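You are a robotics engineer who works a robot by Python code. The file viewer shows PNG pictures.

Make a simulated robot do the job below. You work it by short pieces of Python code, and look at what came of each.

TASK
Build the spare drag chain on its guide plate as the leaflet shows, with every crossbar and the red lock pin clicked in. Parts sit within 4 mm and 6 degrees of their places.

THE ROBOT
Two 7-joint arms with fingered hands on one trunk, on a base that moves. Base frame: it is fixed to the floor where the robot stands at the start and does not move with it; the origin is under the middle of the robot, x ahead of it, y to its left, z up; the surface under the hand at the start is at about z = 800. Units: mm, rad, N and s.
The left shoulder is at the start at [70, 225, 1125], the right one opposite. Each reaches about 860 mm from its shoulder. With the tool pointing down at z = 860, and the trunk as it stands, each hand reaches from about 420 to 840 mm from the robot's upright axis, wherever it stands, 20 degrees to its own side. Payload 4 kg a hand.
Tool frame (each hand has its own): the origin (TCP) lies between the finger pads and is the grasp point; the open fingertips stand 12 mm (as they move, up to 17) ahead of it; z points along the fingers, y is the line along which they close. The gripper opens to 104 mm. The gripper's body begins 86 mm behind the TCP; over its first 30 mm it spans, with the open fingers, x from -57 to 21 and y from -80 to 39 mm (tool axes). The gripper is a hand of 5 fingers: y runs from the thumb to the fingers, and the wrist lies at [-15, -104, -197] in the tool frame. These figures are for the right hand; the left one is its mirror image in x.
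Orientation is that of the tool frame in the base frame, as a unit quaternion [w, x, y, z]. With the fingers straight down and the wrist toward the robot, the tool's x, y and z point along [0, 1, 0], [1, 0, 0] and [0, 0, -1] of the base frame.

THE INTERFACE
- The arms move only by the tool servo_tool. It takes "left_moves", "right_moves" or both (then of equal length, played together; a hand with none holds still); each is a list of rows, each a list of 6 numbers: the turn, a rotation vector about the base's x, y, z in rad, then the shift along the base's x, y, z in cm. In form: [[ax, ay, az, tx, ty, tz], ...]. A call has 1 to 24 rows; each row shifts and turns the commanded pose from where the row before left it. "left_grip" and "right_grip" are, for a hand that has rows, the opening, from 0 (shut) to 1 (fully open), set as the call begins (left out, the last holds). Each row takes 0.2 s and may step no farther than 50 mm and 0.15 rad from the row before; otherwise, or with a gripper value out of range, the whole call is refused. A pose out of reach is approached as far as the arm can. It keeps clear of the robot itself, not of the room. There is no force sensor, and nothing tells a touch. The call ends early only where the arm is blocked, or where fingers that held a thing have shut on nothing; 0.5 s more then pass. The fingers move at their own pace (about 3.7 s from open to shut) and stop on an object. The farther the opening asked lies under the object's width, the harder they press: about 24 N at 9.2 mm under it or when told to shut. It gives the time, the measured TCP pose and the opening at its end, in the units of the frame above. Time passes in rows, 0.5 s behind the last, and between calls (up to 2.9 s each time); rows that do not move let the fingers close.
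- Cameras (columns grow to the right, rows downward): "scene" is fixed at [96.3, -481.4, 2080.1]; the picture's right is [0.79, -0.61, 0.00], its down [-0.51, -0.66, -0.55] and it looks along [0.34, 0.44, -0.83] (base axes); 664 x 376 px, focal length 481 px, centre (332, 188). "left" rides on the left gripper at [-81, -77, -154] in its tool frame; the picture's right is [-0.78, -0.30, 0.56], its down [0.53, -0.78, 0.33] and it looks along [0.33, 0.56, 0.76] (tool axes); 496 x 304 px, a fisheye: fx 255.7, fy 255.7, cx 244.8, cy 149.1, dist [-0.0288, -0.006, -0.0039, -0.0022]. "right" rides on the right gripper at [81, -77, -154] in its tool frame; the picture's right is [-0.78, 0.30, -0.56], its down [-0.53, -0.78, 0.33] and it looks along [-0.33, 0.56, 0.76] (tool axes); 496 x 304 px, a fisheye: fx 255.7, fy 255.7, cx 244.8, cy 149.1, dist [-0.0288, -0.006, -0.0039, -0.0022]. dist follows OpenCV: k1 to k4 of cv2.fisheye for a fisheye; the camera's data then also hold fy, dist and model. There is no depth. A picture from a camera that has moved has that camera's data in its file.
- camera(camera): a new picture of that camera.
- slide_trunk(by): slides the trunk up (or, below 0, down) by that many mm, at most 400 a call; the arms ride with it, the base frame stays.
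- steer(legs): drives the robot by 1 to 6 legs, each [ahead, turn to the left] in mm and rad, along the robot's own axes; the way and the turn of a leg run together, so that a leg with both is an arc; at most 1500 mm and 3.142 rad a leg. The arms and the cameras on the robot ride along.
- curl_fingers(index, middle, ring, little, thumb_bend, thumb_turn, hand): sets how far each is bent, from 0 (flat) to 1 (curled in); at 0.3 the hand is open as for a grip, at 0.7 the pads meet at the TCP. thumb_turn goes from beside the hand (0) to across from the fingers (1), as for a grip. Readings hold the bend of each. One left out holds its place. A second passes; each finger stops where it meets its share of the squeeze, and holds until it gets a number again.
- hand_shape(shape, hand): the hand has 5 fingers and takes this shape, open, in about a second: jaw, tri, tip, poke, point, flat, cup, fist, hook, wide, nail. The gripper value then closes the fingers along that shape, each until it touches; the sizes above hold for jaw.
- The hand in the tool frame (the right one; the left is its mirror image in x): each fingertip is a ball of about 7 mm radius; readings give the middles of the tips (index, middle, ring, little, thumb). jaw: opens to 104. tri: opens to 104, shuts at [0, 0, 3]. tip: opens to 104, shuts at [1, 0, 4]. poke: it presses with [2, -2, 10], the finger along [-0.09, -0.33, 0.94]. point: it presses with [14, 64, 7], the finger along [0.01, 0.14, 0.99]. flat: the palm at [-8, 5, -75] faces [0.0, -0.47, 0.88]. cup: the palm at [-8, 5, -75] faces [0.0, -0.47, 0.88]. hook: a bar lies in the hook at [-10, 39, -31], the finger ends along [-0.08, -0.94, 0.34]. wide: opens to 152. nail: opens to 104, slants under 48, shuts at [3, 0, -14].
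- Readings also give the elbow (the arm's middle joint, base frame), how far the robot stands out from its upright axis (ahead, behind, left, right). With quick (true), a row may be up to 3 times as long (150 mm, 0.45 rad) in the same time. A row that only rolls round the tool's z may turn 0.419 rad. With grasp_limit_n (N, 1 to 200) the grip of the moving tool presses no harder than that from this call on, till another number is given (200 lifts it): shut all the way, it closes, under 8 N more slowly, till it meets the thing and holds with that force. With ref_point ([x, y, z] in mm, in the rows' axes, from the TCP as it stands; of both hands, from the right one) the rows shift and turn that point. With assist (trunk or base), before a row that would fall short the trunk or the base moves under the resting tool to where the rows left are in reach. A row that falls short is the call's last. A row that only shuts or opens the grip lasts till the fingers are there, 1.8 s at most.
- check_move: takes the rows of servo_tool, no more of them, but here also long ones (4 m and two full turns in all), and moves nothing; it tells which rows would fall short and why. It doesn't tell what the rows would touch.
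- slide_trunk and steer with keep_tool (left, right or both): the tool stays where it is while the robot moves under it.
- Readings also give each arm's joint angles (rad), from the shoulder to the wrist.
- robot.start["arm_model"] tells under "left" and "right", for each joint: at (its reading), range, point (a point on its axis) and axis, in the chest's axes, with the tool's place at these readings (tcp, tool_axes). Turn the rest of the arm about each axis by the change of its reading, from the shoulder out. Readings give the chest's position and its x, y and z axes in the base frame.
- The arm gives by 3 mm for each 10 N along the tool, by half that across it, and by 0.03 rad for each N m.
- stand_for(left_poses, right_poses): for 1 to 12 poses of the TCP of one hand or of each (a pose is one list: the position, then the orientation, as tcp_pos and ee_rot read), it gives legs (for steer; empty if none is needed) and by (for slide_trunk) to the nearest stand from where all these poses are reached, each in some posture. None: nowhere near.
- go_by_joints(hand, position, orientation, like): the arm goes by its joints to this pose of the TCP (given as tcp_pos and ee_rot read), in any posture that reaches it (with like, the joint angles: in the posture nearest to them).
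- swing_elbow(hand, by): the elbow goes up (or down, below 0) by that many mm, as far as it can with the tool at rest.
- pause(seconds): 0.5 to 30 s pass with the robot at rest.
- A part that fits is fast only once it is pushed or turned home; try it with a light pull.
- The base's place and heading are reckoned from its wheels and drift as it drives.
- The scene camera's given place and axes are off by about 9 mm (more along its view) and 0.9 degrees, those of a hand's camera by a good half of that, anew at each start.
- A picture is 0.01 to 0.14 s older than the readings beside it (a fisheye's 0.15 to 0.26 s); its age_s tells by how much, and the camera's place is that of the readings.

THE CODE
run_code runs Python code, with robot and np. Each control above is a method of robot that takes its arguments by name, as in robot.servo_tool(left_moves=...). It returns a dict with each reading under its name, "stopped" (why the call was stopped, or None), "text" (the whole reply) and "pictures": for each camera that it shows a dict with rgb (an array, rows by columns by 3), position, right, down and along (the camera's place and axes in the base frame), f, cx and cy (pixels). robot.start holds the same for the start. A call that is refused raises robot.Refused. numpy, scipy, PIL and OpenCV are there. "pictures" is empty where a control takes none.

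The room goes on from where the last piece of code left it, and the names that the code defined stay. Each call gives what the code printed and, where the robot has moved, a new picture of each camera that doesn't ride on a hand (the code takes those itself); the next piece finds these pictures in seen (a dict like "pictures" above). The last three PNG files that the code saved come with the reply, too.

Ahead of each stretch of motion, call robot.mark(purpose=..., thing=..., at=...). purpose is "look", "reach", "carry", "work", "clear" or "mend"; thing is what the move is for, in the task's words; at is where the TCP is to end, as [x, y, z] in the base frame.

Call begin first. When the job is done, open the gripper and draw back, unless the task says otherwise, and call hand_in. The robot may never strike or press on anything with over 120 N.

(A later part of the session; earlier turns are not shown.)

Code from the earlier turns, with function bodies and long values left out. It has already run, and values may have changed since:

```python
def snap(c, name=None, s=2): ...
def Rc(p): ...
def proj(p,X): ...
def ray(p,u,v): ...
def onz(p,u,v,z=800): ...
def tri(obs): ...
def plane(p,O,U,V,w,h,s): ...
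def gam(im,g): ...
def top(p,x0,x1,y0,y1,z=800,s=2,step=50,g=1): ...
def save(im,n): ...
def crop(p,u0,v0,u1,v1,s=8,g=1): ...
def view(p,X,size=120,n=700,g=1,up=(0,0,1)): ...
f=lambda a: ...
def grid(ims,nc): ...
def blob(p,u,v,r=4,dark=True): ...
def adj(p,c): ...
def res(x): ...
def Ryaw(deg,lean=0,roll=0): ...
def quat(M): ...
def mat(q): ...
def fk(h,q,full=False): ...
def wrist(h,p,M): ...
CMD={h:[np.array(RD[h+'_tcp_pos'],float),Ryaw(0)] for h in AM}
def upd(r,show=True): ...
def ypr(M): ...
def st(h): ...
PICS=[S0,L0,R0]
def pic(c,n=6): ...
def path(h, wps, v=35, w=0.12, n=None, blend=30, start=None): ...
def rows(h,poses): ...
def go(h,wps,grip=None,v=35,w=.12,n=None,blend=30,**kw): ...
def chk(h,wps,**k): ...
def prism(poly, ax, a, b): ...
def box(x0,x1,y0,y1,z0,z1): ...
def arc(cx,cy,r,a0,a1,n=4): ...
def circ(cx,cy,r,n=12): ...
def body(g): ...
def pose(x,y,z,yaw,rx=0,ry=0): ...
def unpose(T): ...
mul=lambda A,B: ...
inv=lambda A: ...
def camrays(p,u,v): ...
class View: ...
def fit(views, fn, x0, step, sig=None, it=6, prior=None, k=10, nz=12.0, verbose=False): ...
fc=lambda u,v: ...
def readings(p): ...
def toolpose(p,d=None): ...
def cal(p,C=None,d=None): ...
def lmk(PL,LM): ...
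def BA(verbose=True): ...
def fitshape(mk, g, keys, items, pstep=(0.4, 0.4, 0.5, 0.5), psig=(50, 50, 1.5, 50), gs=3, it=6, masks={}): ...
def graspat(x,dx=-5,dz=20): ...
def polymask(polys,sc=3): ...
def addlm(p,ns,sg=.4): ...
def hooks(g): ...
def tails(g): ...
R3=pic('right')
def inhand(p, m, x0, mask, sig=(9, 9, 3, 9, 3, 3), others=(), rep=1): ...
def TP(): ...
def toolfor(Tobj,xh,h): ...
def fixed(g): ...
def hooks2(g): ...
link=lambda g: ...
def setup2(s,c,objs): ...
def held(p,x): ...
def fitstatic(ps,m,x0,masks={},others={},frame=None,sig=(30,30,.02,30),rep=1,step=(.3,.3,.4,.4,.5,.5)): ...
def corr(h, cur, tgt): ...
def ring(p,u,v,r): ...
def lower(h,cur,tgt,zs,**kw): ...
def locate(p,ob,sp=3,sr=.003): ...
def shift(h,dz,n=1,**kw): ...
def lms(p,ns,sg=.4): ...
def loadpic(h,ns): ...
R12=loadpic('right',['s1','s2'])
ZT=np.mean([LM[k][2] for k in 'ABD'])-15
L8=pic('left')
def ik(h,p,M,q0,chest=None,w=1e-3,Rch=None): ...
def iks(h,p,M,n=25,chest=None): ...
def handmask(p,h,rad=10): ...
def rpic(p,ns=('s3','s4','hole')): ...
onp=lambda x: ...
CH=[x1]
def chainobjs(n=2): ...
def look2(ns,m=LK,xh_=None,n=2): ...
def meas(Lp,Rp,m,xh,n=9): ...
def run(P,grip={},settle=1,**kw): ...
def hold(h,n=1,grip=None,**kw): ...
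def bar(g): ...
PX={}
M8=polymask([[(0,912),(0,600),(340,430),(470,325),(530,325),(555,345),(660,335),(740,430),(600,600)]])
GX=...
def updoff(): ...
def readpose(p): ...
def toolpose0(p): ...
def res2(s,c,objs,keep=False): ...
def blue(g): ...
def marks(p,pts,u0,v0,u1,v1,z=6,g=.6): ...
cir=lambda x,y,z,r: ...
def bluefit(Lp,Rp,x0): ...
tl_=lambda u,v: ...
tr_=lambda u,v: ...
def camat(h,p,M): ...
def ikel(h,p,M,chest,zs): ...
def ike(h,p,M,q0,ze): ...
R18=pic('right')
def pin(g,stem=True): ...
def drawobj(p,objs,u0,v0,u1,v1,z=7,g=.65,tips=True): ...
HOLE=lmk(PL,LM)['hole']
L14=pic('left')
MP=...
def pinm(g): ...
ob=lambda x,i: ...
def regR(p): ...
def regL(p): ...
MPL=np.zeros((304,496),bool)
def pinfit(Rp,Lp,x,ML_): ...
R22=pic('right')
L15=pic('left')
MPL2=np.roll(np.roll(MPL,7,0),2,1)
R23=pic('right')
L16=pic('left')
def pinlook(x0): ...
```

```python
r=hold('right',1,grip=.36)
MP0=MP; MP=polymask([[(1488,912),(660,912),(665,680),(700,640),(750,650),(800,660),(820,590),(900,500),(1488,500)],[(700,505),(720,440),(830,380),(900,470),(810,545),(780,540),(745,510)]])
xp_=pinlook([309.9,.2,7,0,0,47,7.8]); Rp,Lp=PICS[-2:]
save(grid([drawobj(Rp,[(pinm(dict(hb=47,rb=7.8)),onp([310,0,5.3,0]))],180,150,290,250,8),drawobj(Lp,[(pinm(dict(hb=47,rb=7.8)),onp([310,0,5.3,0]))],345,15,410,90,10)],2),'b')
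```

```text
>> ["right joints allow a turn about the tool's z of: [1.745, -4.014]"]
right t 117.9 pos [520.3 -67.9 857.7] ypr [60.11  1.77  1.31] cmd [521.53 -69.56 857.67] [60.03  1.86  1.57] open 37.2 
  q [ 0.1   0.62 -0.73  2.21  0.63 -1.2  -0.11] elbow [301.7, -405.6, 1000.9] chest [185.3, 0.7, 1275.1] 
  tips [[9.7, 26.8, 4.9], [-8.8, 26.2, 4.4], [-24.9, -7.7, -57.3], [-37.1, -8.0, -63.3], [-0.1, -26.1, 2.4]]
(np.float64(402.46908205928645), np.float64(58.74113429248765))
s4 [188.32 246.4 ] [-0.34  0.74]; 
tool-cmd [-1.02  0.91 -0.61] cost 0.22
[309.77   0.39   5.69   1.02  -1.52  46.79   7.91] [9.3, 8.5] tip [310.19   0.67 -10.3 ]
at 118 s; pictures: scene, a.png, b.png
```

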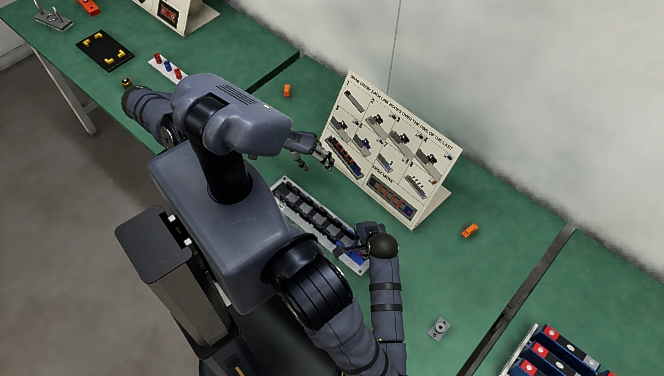

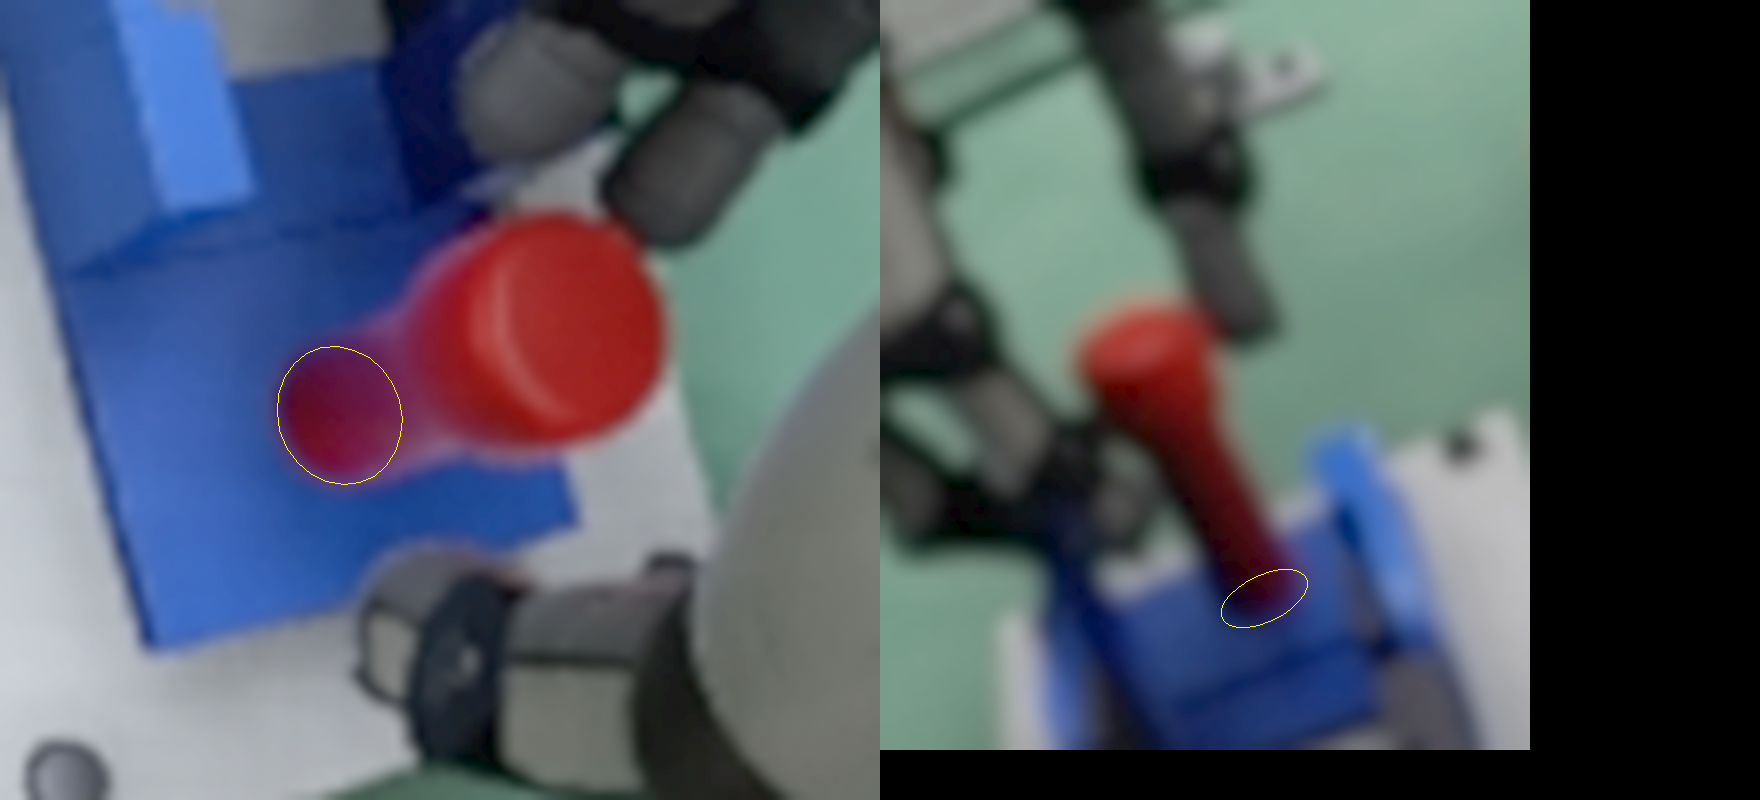

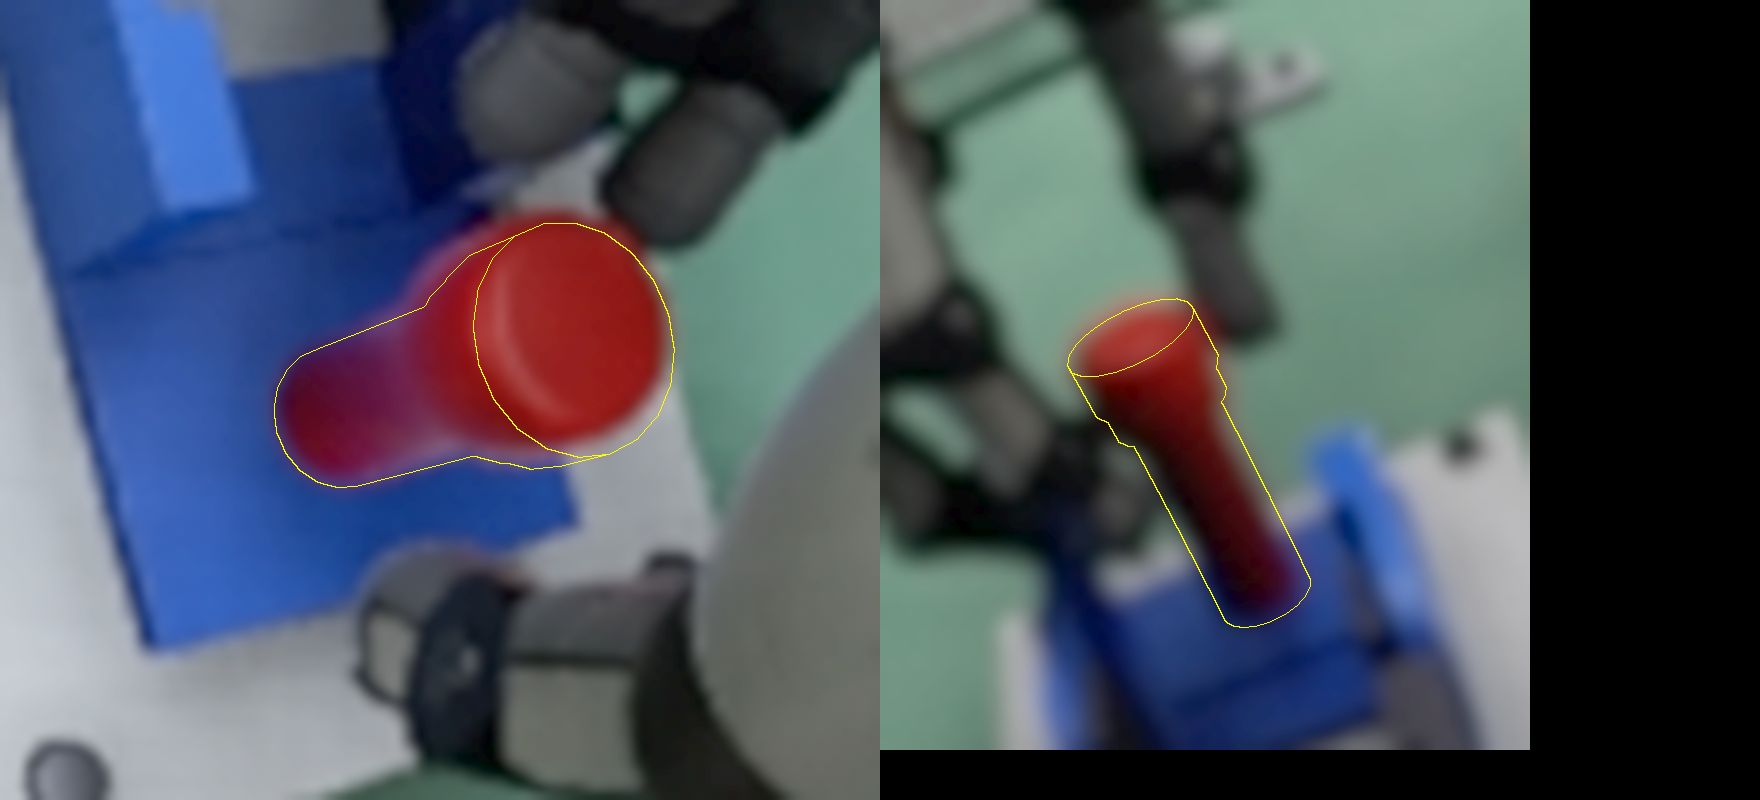

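```python
hd=onp([*xp_[:3],0,xp_[3],xp_[4]]); hd=hd[0]+hd[1]@[0,0,42]; T_=toolpose(Rp); d=hd-(T_[0]+T_[1]@[0,0.5,3.7]); print(d)
r=run({'right':[(CMD['right'][0]+d,CMD['right'][1])]},settle=0)
r=hold('right',1,grip=0,grasp_limit_n=12)
MP=MP0; xa=pinlook(xp_); Ra,La=PICS[-2:]
r=shift('right',3.5,2,settle=2)
xb=pinlook(xp_); Rb,Lb=PICS[-2:]
save(grid([crop(Ra,170,150,290,260,7,.6),crop(Rb,170,150,290,260,7,.6),crop(La,355,35,410,90,10,.6),crop(Lb,355,35,410,90,10,.6)],2),'a')
```

```text
[-3.09  0.7   7.31]
>> ["right joints allow a turn about the tool's z of: [1.745, -4.014]"]
right t 118.6 pos [517.9 -67.9 864.8] ypr [60.11  1.77  1.31] cmd [518.45 -68.87 864.98] [60.03  1.86  1.57] open 37.2 
  q [ 0.1   0.62 -0.73  2.23  0.63 -1.22 -0.09] elbow [302.8, -401.1, 1002.6] chest [185.3, 0.7, 1275.1] 
  tips [[7.8, 26.7, 3.9], [-8.8, 26.2, 4.4], [-25.6, -6.8, -56.1], [-37.9, -8.8, -62.0], [-0.1, -26.1, 2.4]]
>> ["right joints allow a turn about the tool's z of: [1.745, -4.014]"]
right t 120.5 pos [517.9 -67.9 865.1] ypr [60.11  1.77  1.31] cmd [518.45 -68.87 864.98] [60.03  1.86  1.57] open 13.1 
  q [ 0.11  0.62 -0.73  2.23  0.63 -1.22 -0.09] elbow [302.8, -401.1, 1002.6] chest [185.3, 0.7, 1275.1] 
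  tips [[7.7, 14.7, 3.5], [-9.0, 13.5, 4.3], [-24.3, -6.7, -59.7], [-36.7, -6.7, -66.1], [-0.2, -14.3, 4.0]]
(np.float64(402.3984161959467), np.float64(58.710820395981315))
s4 [187.74 246.44] [0.34 0.72]; 
tool-cmd [-0.58  0.68 -0.53] cost 0.2
[309.74   1.02   5.47   1.3   -2.04  46.7    7.84] [9.6, 9.2] tip [310.31   1.39 -10.51]
>> ["right joints allow a turn about the tool's z of: [1.745, -4.014]"]
right t 121.7 pos [517.5 -67.9 866.1] ypr [60.01  1.86  1.64] cmd [518.45 -68.87 868.48] [60.03  1.86  1.57] open 12.0 
  q [ 0.11  0.62 -0.73  2.24  0.63 -1.23 -0.09] elbow [301.2, -407.0, 1003.7] chest [185.9, 1.0, 1276.2] 
  tips [[7.7, 14.7, 3.5], [-9.0, 13.5, 4.3], [-24.2, -4.4, -65.6], [-37.3, -5.8, -69.9], [0.3, -13.3, 3.6]]
(np.float64(402.6503208024674), np.float64(58.76450271073996))
s4 [187.9  246.27] [-0.18  0.46]; 
tool-cmd [-0.47  0.26 -3.13] cost 0.08
[309.84   0.84   6.28   0.92  -1.92  46.79   7.96] [8.8, 8.5] tip [310.37   1.09  -9.71]
at 122 s; pictures: scene, a.png
```

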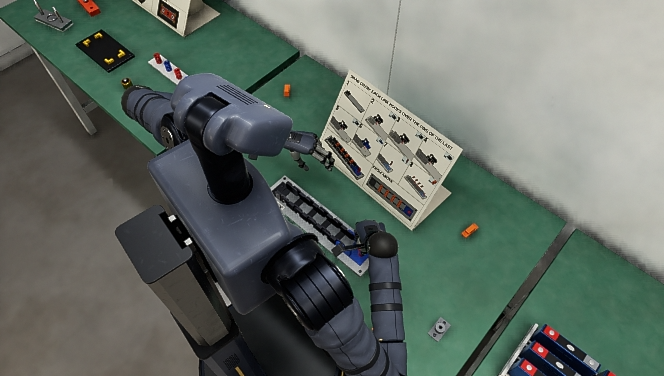

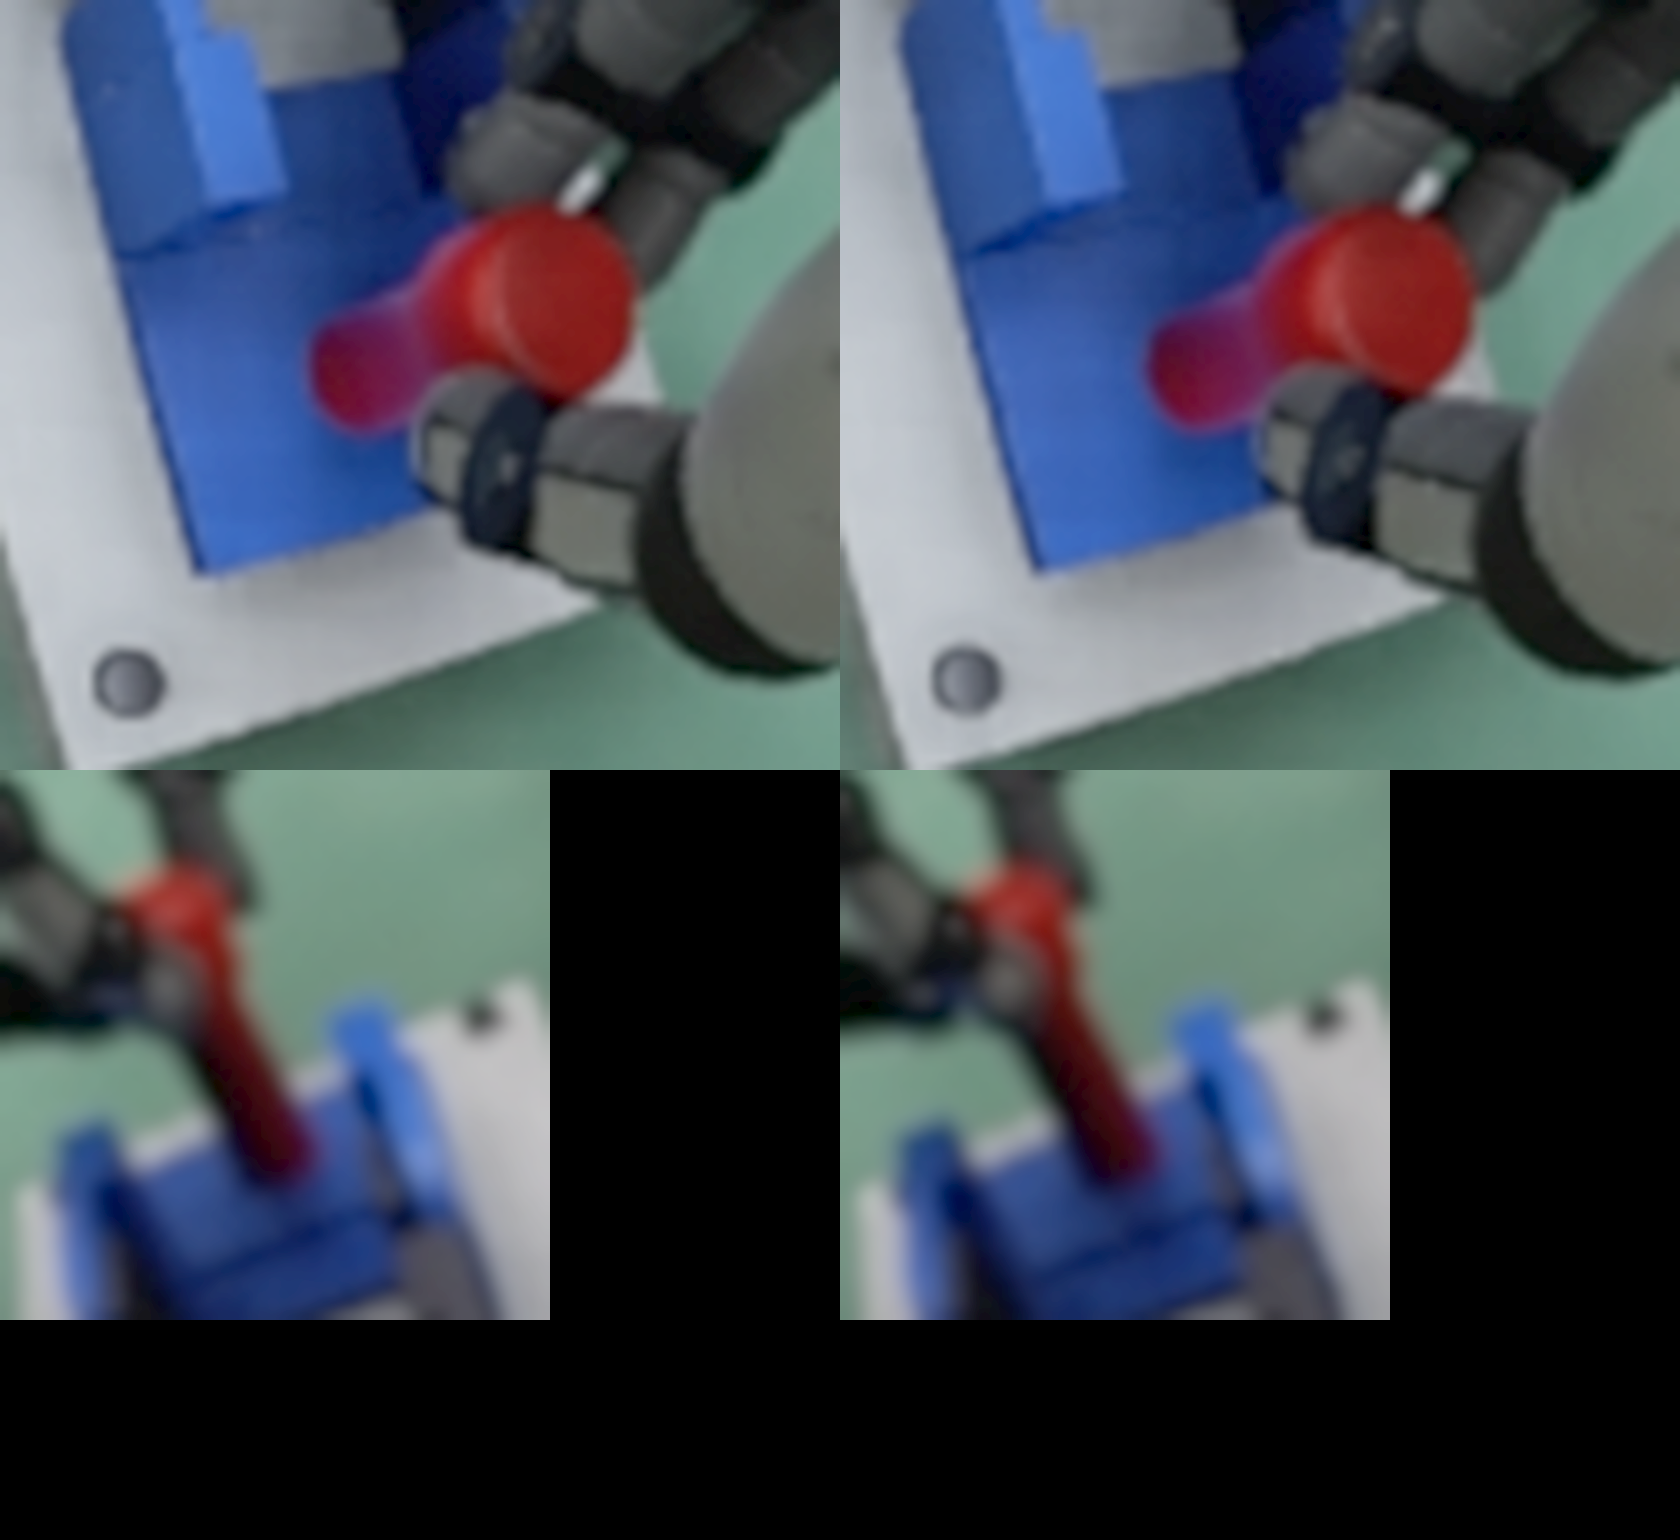

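```python
r=hold('right',1,grip=.3)
M=Ryaw(60); tp=onp([*xa[:3],0,xa[3],xa[4]]); tp=tp[0]+tp[1]@[0,0,47]; print(tp); c0=tp+[.6,-.6,.5]-M@[0,.5,0]
r=go('right',[(c0+[0,0,17],M)],n=2,settle=0)
r=hold('right',1,grip=0.02)
r=run({'right':[(c0+[0,0,z],M) for z in(13,10,7,4,1.5)]},settle=2)
Rb=pic('right');Lb=pic('left'); Lb['d']=L14['d'].copy(); Lb['T0']=L14['T0']; Rb['load']=True; locate(Rb,lms(Rb,['s4']),1,.002)
save(grid([crop(Rb,170,140,290,260,7,.6),crop(La,355,25,410,90,10,.6),crop(Lb,355,25,410,90,10,.6)],2),'a')
```

```text
>> ["right joints allow a turn about the tool's z of: [1.745, -4.014]"]
right t 123.2 pos [517.9 -67.8 868.3] ypr [60.11  1.69  1.45] cmd [518.45 -68.87 868.48] [60.03  1.86  1.57] open 30.7 
  q [ 0.11  0.62 -0.73  2.24  0.63 -1.23 -0.09] elbow [301.8, -404.6, 1003.5] chest [185.4, 1.4, 1275.7] 
  tips [[8.1, 23.0, 3.2], [-8.8, 23.3, 4.2], [-24.9, -7.2, -58.3], [-35.9, -7.6, -64.0], [0.0, -24.0, 3.1]]
[517.74 -66.94 865.41]
>> ["right joints allow a turn about the tool's z of: [1.745, -4.363]"]
right t 124.0 pos [516.9 -67.  884.2] ypr [60.09  0.14  0.08] cmd [518.09 -67.97 882.91] [60.  0.  0.] open 30.7 
  q [ 0.1   0.63 -0.72  2.29  0.61 -1.23 -0.07] elbow [299.5, -407.0, 1002.6] chest [185.1, 1.3, 1275.7] 
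  tips [[8.1, 23.0, 3.2], [-8.8, 23.3, 4.2], [-24.5, -6.3, -56.7], [-35.9, -7.7, -61.8], [0.0, -24.0, 3.1]]
>> ["right joints allow a turn about the tool's z of: [1.745, -4.363]"]
right t 125.5 pos [517.2 -66.8 884. ] ypr [60.09  0.17  0.19] cmd [518.09 -67.97 882.91] [60.  0.  0.] open 0.9 
  q [ 0.1   0.63 -0.72  2.29  0.61 -1.23 -0.07] elbow [299.5, -407.0, 1002.6] chest [185.3, 1.4, 1275.7] 
  tips [[8.2, 8.1, 3.9], [-8.9, 8.1, 4.1], [-24.5, -6.3, -56.7], [-35.9, -7.7, -61.8], [-0.2, -8.8, 2.5]]
>> ["right joints allow a turn about the tool's z of: [1.571, -4.363]"]
right t 127.4 pos [517.8 -66.1 877.9] ypr [60.09 -0.45 -0.35] cmd [518.09 -67.97 867.41] [60. -0.  0.] open 1.9 
  q [ 0.1   0.63 -0.72  2.28  0.6  -1.2  -0.08] elbow [299.0, -406.5, 1002.8] chest [183.3, 2.1, 1275.3] 
  tips [[8.2, 8.1, 3.9], [-9.0, 7.0, 2.2], [-24.5, -6.3, -56.7], [-35.9, -7.7, -61.8], [-0.2, -8.8, 2.5]]
s4 [181.8  249.72] [-0.55  1.17]; 
tool-cmd [0.15 1.98 9.64] cost 0.62
at 127 s; pictures: scene, a.png
```

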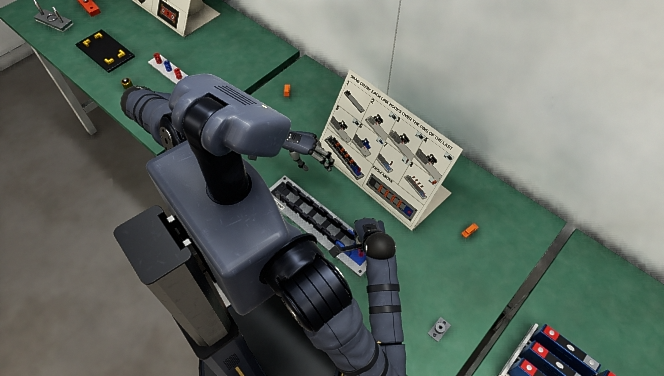

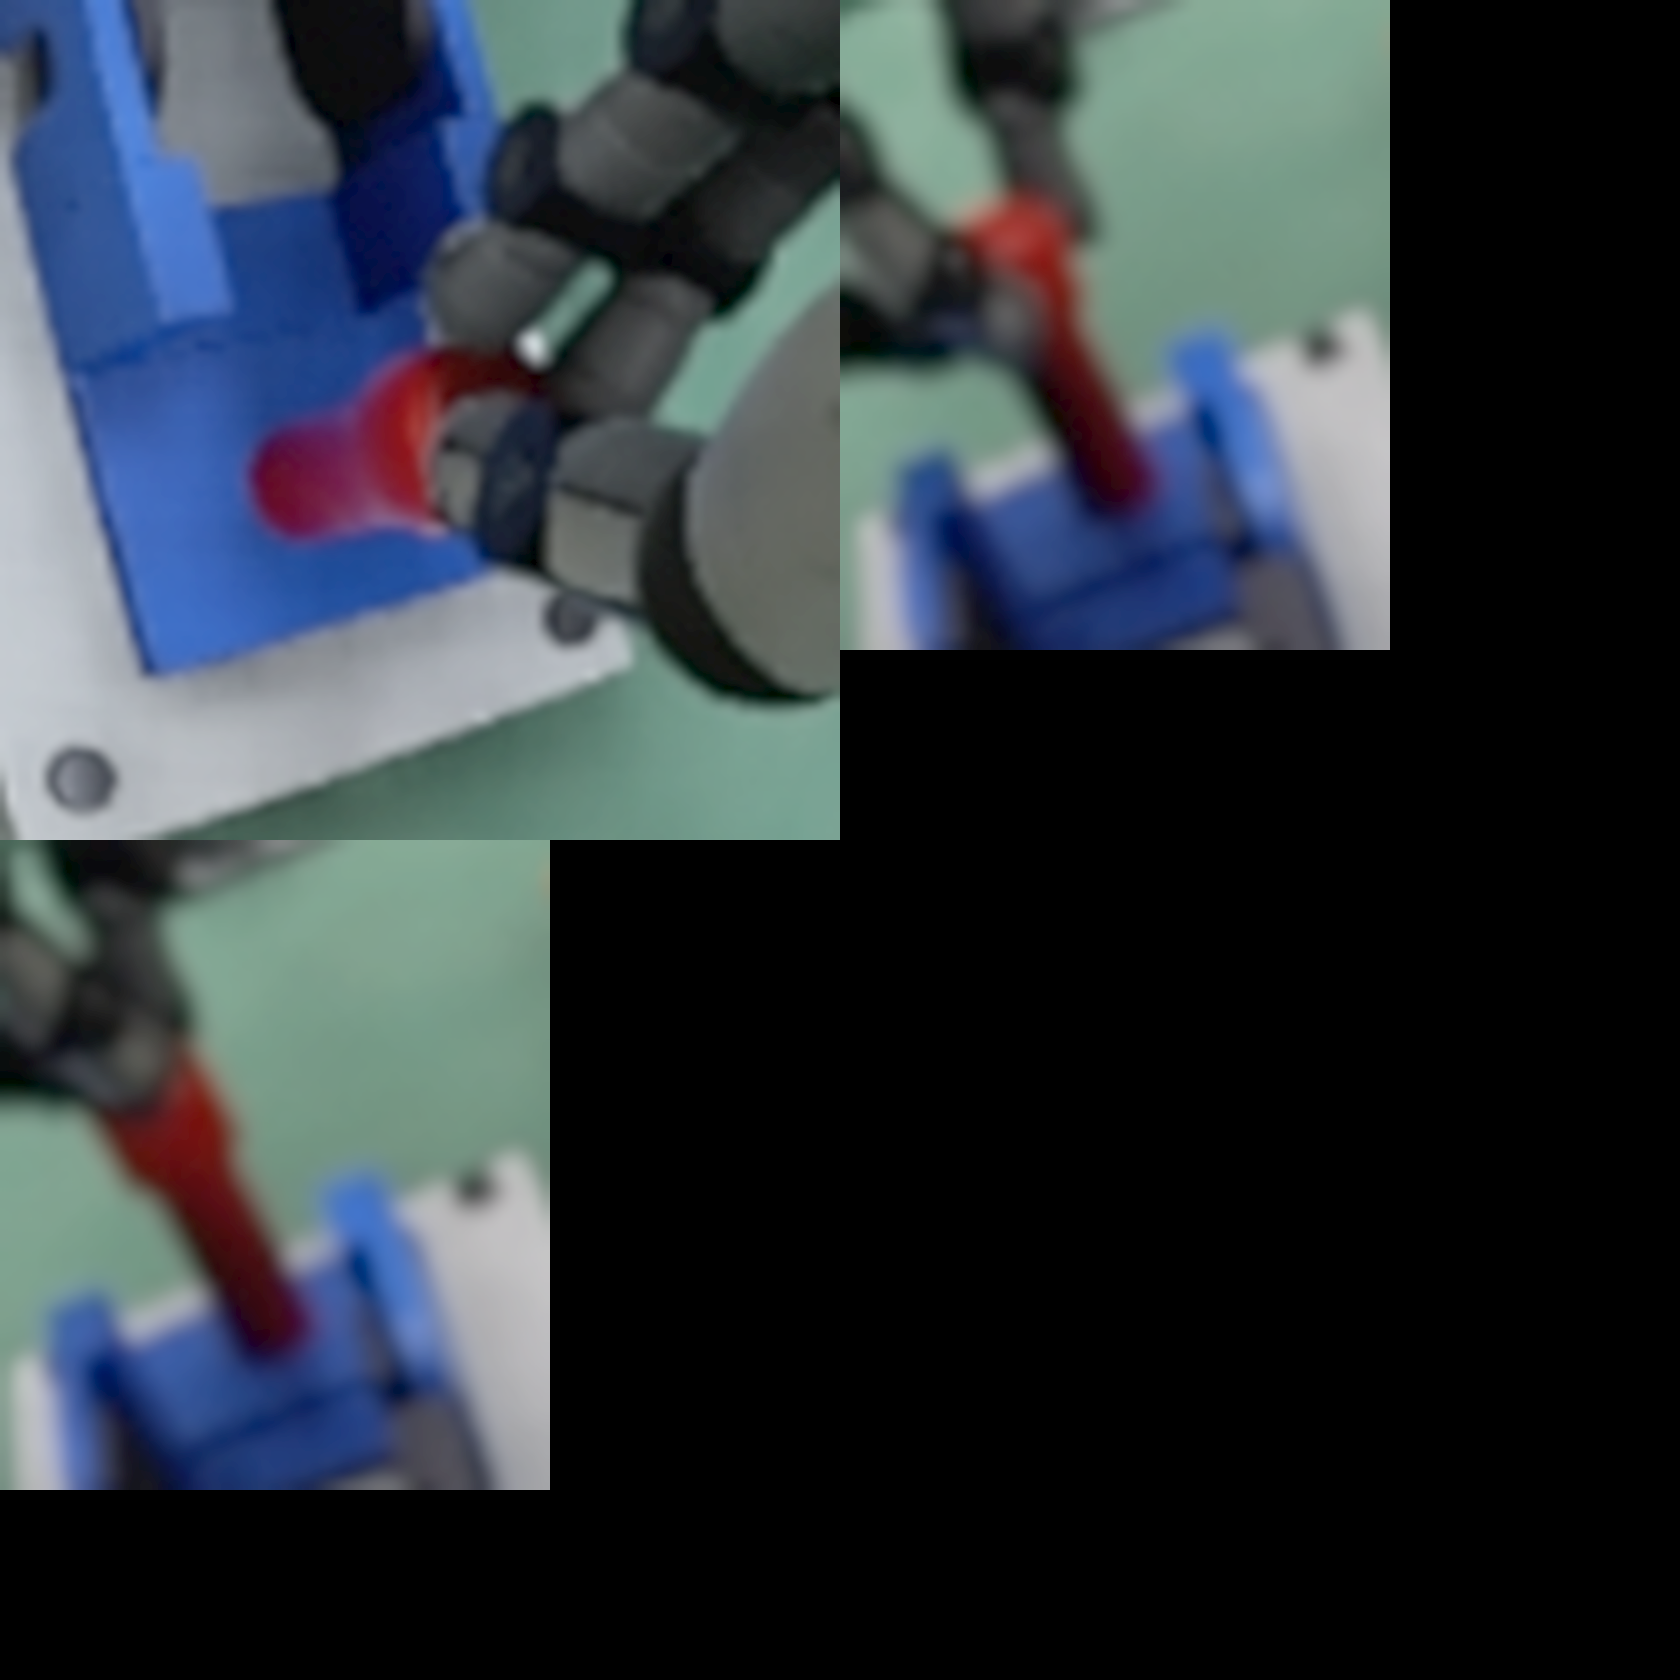

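```python
def barg(x,yaw,dz=22): return np.array([x[0],x[1],ZT+dz]),Ryaw(yaw)
g=barg(PX['X4'],125.3); p0=CMD['right'][0]
wp=[(p0+[0,0,35],None),(g[0]+[15,30,70],Ryaw(118)),(g[0]+[0,0,30],g[1])]
P4=onp([224,0,55,0])[0]
t=robot.check_move(right_moves=rows('right',path('right',wp+[g,(g[0]+[0,0,60],None),(P4+[-40,-60,40],Ryaw(105)),(P4,Ryaw(100.3)),(P4-[0,0,18],None)],n=24)))['text']; print(t); assert t.startswith('every')
robot.mark(purpose='reach',thing='first crossbar',at=g[0].round().tolist())
po=path('right',wp); r=run({'right':po[:2]},settle=0); r=run({'right':po[2:]},{'right':.3},settle=2)
R24=pic('right');L17=pic('left'); L17['d']=L14['d'].copy(); L17['T0']=L14['T0']
save(crop(R24,0,0,496,304,3,.7),'a')
```

```text
every row is in reach
right fingertips at the last pose, as now bent (base frame): [[492.0, 23.0, 846.0], [510.0, 26.0, 847.0], [528.0, 15.0, 906.0], [539.0, 16.0, 912.0], [504.0, 8.0, 847.0]]
>> ["right joints allow a turn about the tool's z of: [1.745, -4.363]"]
right t 128.3 pos [514.5 -71.8 899.3] ypr [61.51  0.19 -0.17] cmd [515.25 -73.94 897.8 ] [61.56 -0.    0.  ] open 0.7 
  q [ 0.13  0.66 -0.7   2.33  0.67 -1.26 -0.08] elbow [306.8, -416.3, 1010.8] chest [185.0, 1.5, 1275.4] 
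  tips [[9.1, 9.0, 4.1], [-9.4, 8.2, 3.2], [-24.5, -6.3, -56.7], [-35.9, -7.7, -61.8], [-0.2, -8.8, 2.5]]
>> ["right joints allow a turn about the tool's z of: [0.873, -2.967]"]
right t 130.9 pos [ 432.8 -240.8  852.3] ypr [125.38  -0.29   0.15] cmd [ 433.92 -243.23  852.28] [125.3  -0.    0. ] open 27.9 
  q [ 0.11  1.17 -0.72  2.11  1.58 -1.26 -1.57] elbow [288.4, -521.9, 1137.8] chest [185.1, 1.5, 1275.5] 
  tips [[9.0, 22.4, 3.9], [-7.9, 22.7, 4.0], [-24.5, -6.3, -56.7], [-35.9, -7.7, -61.8], [0.5, -23.3, 3.0]]
at 131 s; pictures: scene, a.png
```

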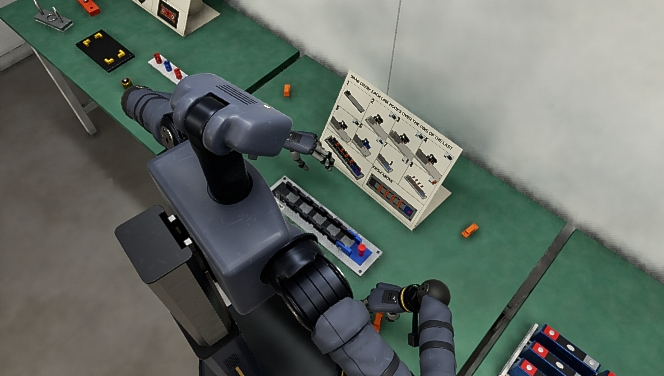

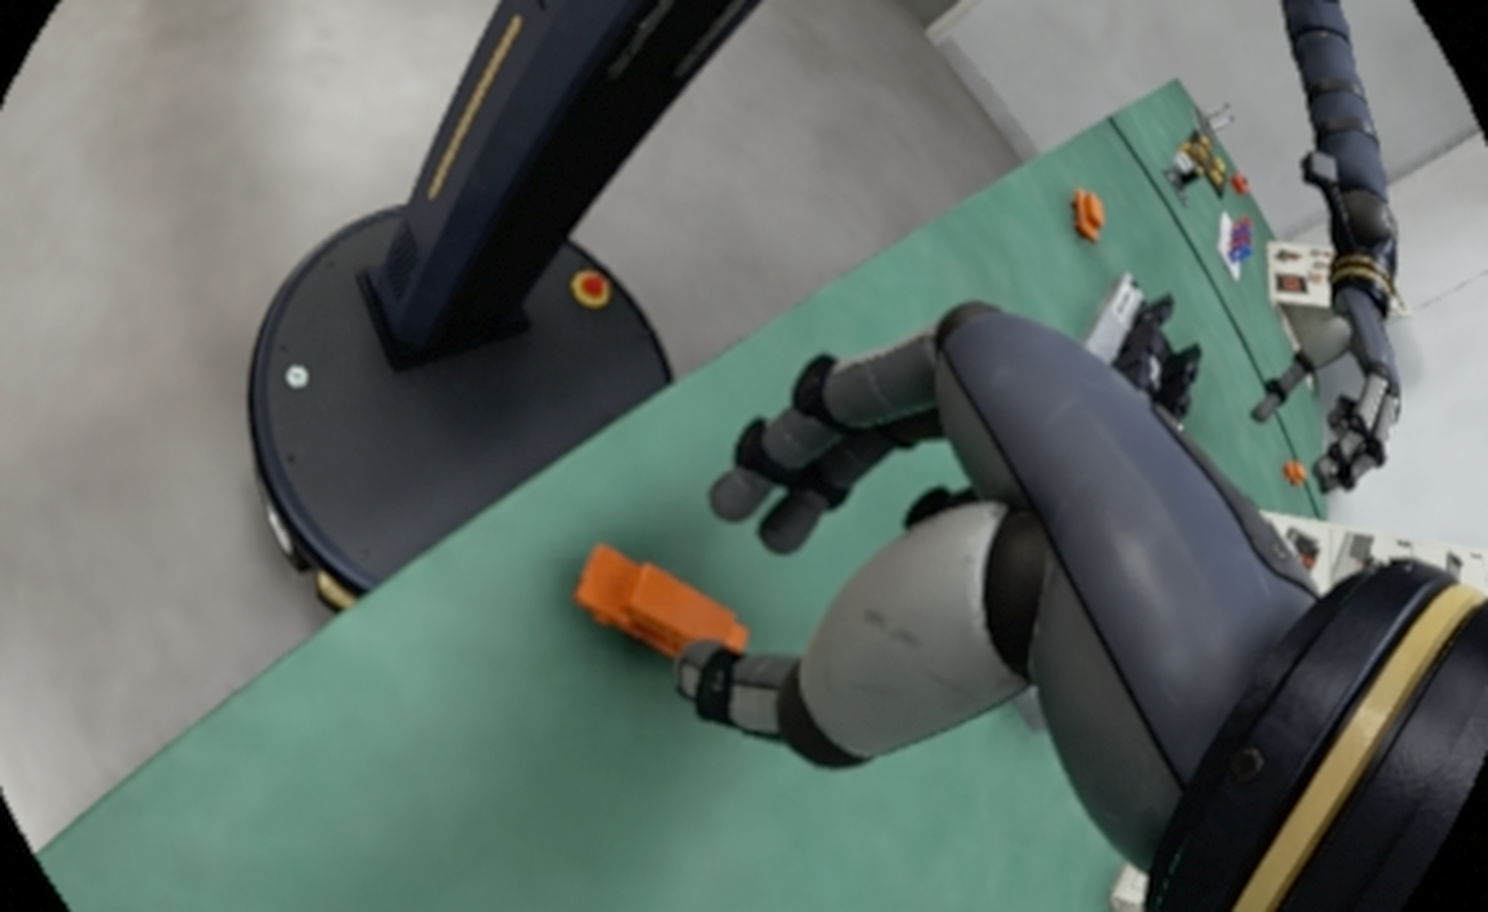

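```python
MX=polymask([[(1488,912),(665,912),(668,655),(690,632),(730,635),(745,650),(800,645),(820,590),(900,500),(1488,500)],[(700,500),(735,420),(830,350),(900,470),(800,560),(765,555),(745,528),(715,523)]])
items=[(R24,[*PX['X4'][:2],ZT,PX['X4'][3]]),(R18,[*PX['X4'][:2],ZT,PX['X4'][3]]),(L14,[*PX['X4'][:2],ZT,PX['X4'][3]]),(R12,[348.6,260,ZT,39]),(R3,[828,-203,ZT,-89.3]),(L8,[349.6,261.3,ZT,39.5])]
GX.update(lw=6.5,lz=8)
GX2,xs,vs,cs=fitshape(bar,GX,['lz','pt','pw','pl','bw','bl','bh','lw','ly'],items,psig=(50,50,.02,50),gs=1,it=5,masks={L8['id']:M8,R24['id']:MX}); print(np.array(xs))
save(grid([crop(R24,185,175,260,225,10,.7),vs[0].show(cs[0],[(bar(GX2),pose(*xs[0]))],z=10,g=.7),crop(R18,63,76,128,126,10,.7),vs[1].show(cs[1],[(bar(GX2),pose(*xs[1]))],z=10,g=.7)],2),'a')
x=fitstatic([R24,R18],bar(GX2),xs[0],masks={R24['id']:MX},sig=(9,9,9,9))
```

```text
{'lz': 8.0, 'pt': 3.9, 'pw': 8.8, 'pl': 27.3, 'bw': 6.9, 'bl': 16.1, 'bh': 9.8, 'lw': 7.2, 'ly': 16.4} [7.0, 8.0, 8.0, 9.3, 9.5, 7.0]
[[ 435.31 -244.11  800.27  -54.83]
 [ 433.88 -242.81  800.29  -54.62]
 [ 434.64 -240.89  800.28  -59.85]
 [ 348.61  260.01  800.28   39.32]
 [ 829.09 -203.23  800.28  -89.29]
 [ 349.1   260.21  800.28   37.36]]
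static [78, 57] [ 434.42 -245.01  803.42  -54.07] [9.9, 10.6]
at 131 s; pictures: a.png
```

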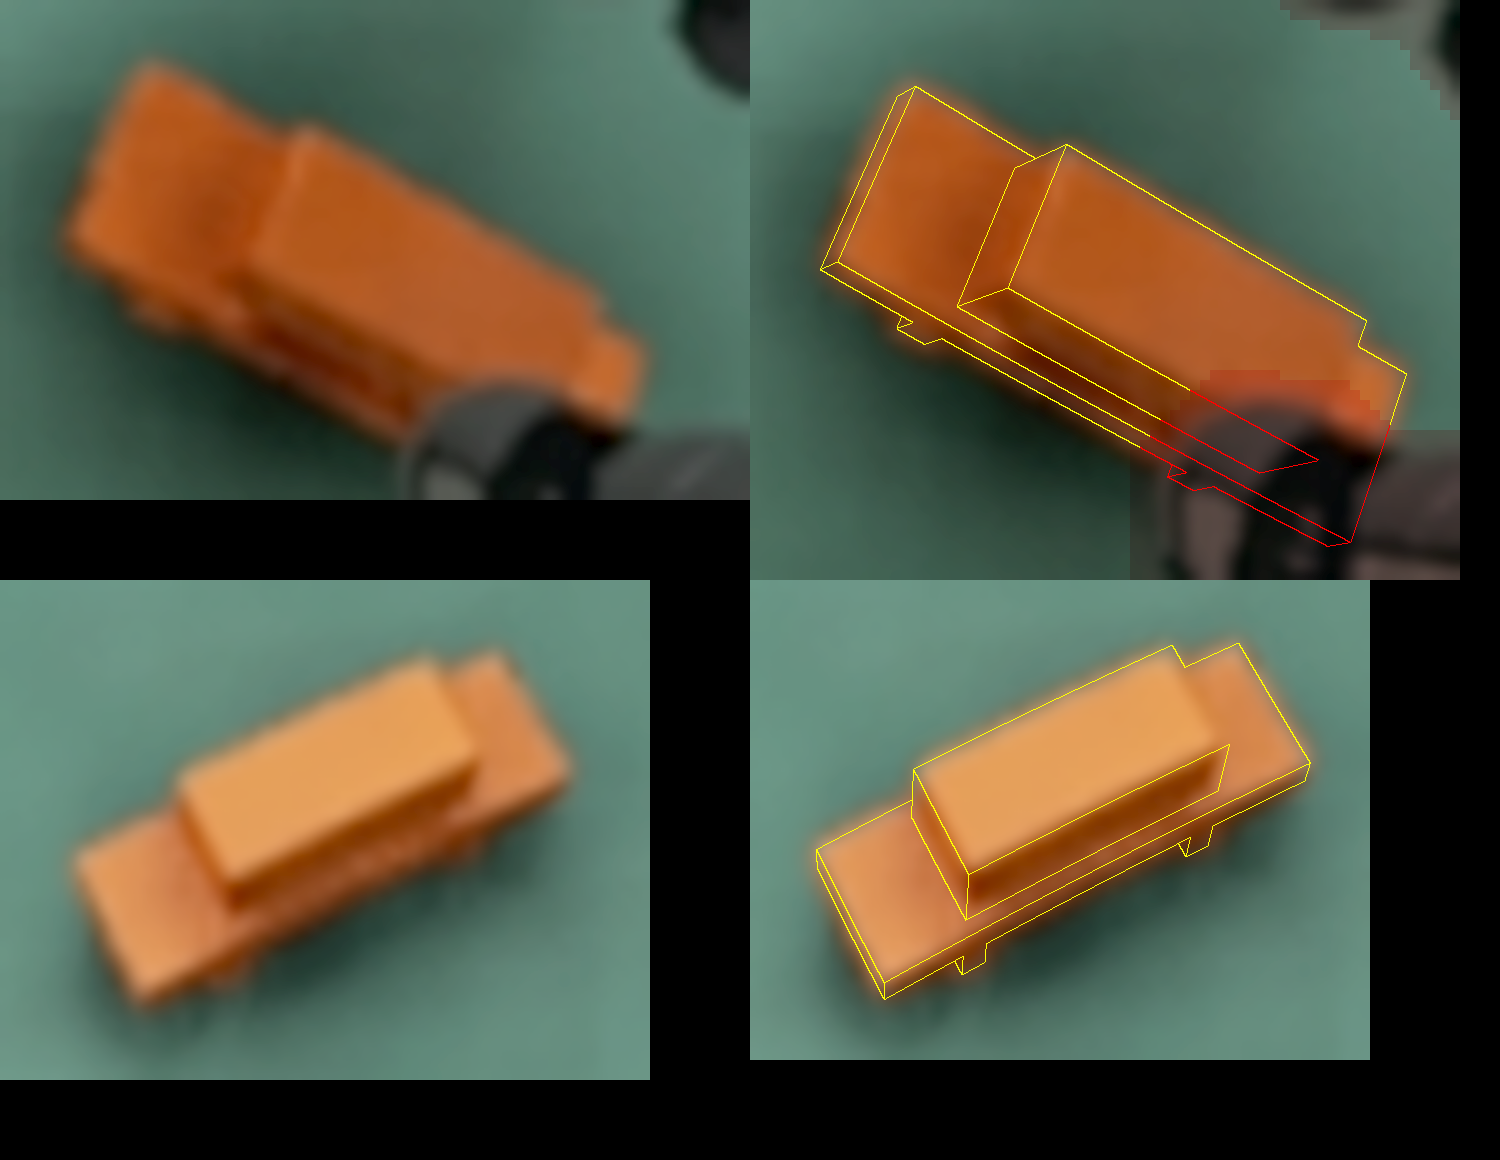

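```python
GX={**GX2,'lz':8,'pt':4,'bh':10,'lw':7.5,'ly':16.8,'lt':3.5}; XB=bar(GX); ZT=800.9
x=fitstatic([R24],XB,[*xs[0][:2],ZT,xs[0][3]],masks={R24['id']:MX})
g=barg(x,x[3]+180,21.6); g=(g[0]-(toolpose(R24)[0]-CMD['right'][0]),g[1])
r=go('right',[g],v=12,settle=0); r=hold('right',1,grip=0,grasp_limit_n=20)
R25=pic('right')
MXc=polymask([[(1488,912),(682,912),(685,625),(700,598),(750,598),(800,622),(820,590),(900,500),(1488,500)],[(692,530),(720,460),(830,380),(900,470),(800,575),(770,562),(740,545),(705,535)]])
xhb=inhand(R25,XB,[0,0,-21.6,90,0,0],MXc,sig=(9,9,.1,9,1,1),rep=2); save(grid([crop(R25,195,140,305,240,8,.7),inhand.im],2),'a')
```

```text
static [78] [ 435.36 -244.6   800.9   -55.03] [7.0]
>> ["right joints allow a turn about the tool's z of: [2.793, -2.967]"]
right t 132.0 pos [ 434.7 -243.5  823.2] ypr [125.28  -0.29   0.15] cmd [ 435.9  -245.01  822.99] [124.97  -0.     0.  ] open 27.9 
  q [ 0.1   1.12 -0.74  2.04  1.54 -1.25 -1.62] elbow [286.6, -515.1, 1123.3] chest [185.1, 1.4, 1275.5] 
  tips [[9.0, 22.4, 3.9], [-7.9, 22.7, 4.0], [-24.5, -6.3, -56.7], [-35.9, -7.7, -61.8], [0.5, -23.3, 3.0]]
>> ["right joints allow a turn about the tool's z of: [2.793, -2.967]"]
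right t 133.5 pos [ 434.7 -243.8  823.5] ypr [125.28  -0.29   0.15] cmd [ 435.9  -245.01  822.99] [124.97  -0.     0.  ] open 7.6 
  q [ 0.1   1.12 -0.74  2.04  1.54 -1.25 -1.62] elbow [286.6, -515.1, 1123.3] chest [185.0, 1.5, 1275.5] 
  tips [[7.6, 10.9, 4.5], [-9.2, 12.0, 3.6], [-24.8, -6.9, -59.7], [-35.8, -6.6, -65.7], [-0.3, -10.8, 3.8]]
inhand 80 [  1.7   -2.33 -21.61  90.78  -0.82   1.73] sd [0.11 0.11 0.09 0.18 0.3  0.26] [6.8]
at 134 s; pictures: scene, a.png
```

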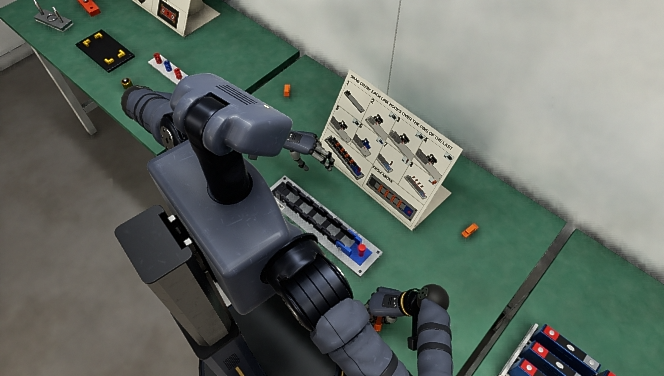

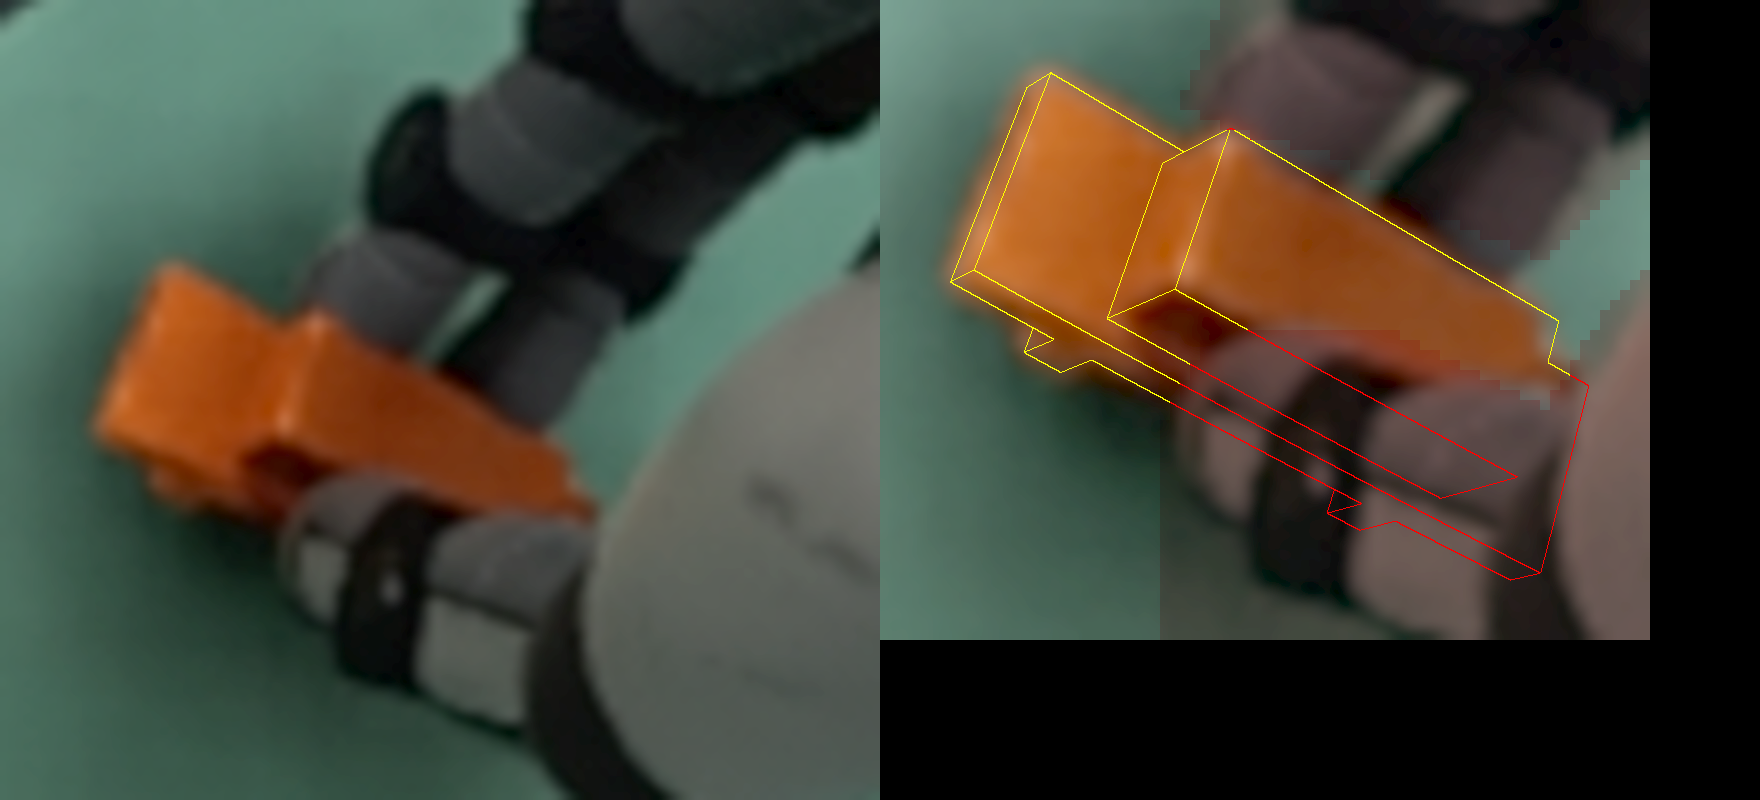

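```python
xhb=[1.5,-1.2,-22.3,90.3,0,0]
hov=toolfor(onp([CH[3][0],CH[3][1],38,180]),xhb,'right'); print(hov[0],ypr(hov[1])); p0=CMD['right'][0]
robot.mark(purpose='carry',thing='first crossbar',at=(hov[0]-[0,0,17]).round().tolist())
r=go('right',[(p0+[0,5,45],None),([470,-90,905],Ryaw(108)),(hov[0]+[-2,-8,16],hov[1]),hov],settle=2)
R26=pic('right');L18=pic('left'); L18['d']=L14['d'].copy(); L18['T0']=L14['T0']
save(crop(R26,0,0,496,304,3,.6),'a'); save(grid([crop(L17,335,30,450,170,7,.6),crop(L18,335,30,450,170,7,.6)],2),'b')
```

```text
[501.64  17.21 873.28] [99.96 -0.    0.  ]
>> ["right joints allow a turn about the tool's z of: [1.92, -3.316]"]
right t 136.3 pos [499.   20.1 873.7] ypr [99.98 -0.11 -0.01] cmd [501.64  17.21 873.28] [99.96 -0.    0.  ] open 7.4 
  q [ 0.4   0.43 -0.96  2.03  0.98 -1.34 -0.63] elbow [386.9, -346.0, 998.4] chest [185.0, 1.5, 1275.6] 
  tips [[9.0, 10.7, 4.2], [-9.2, 12.0, 3.6], [-25.4, -3.9, -66.0], [-36.7, -6.0, -70.8], [0.1, -12.6, 3.9]]
at 136 s; pictures: scene, a.png, b.png
```

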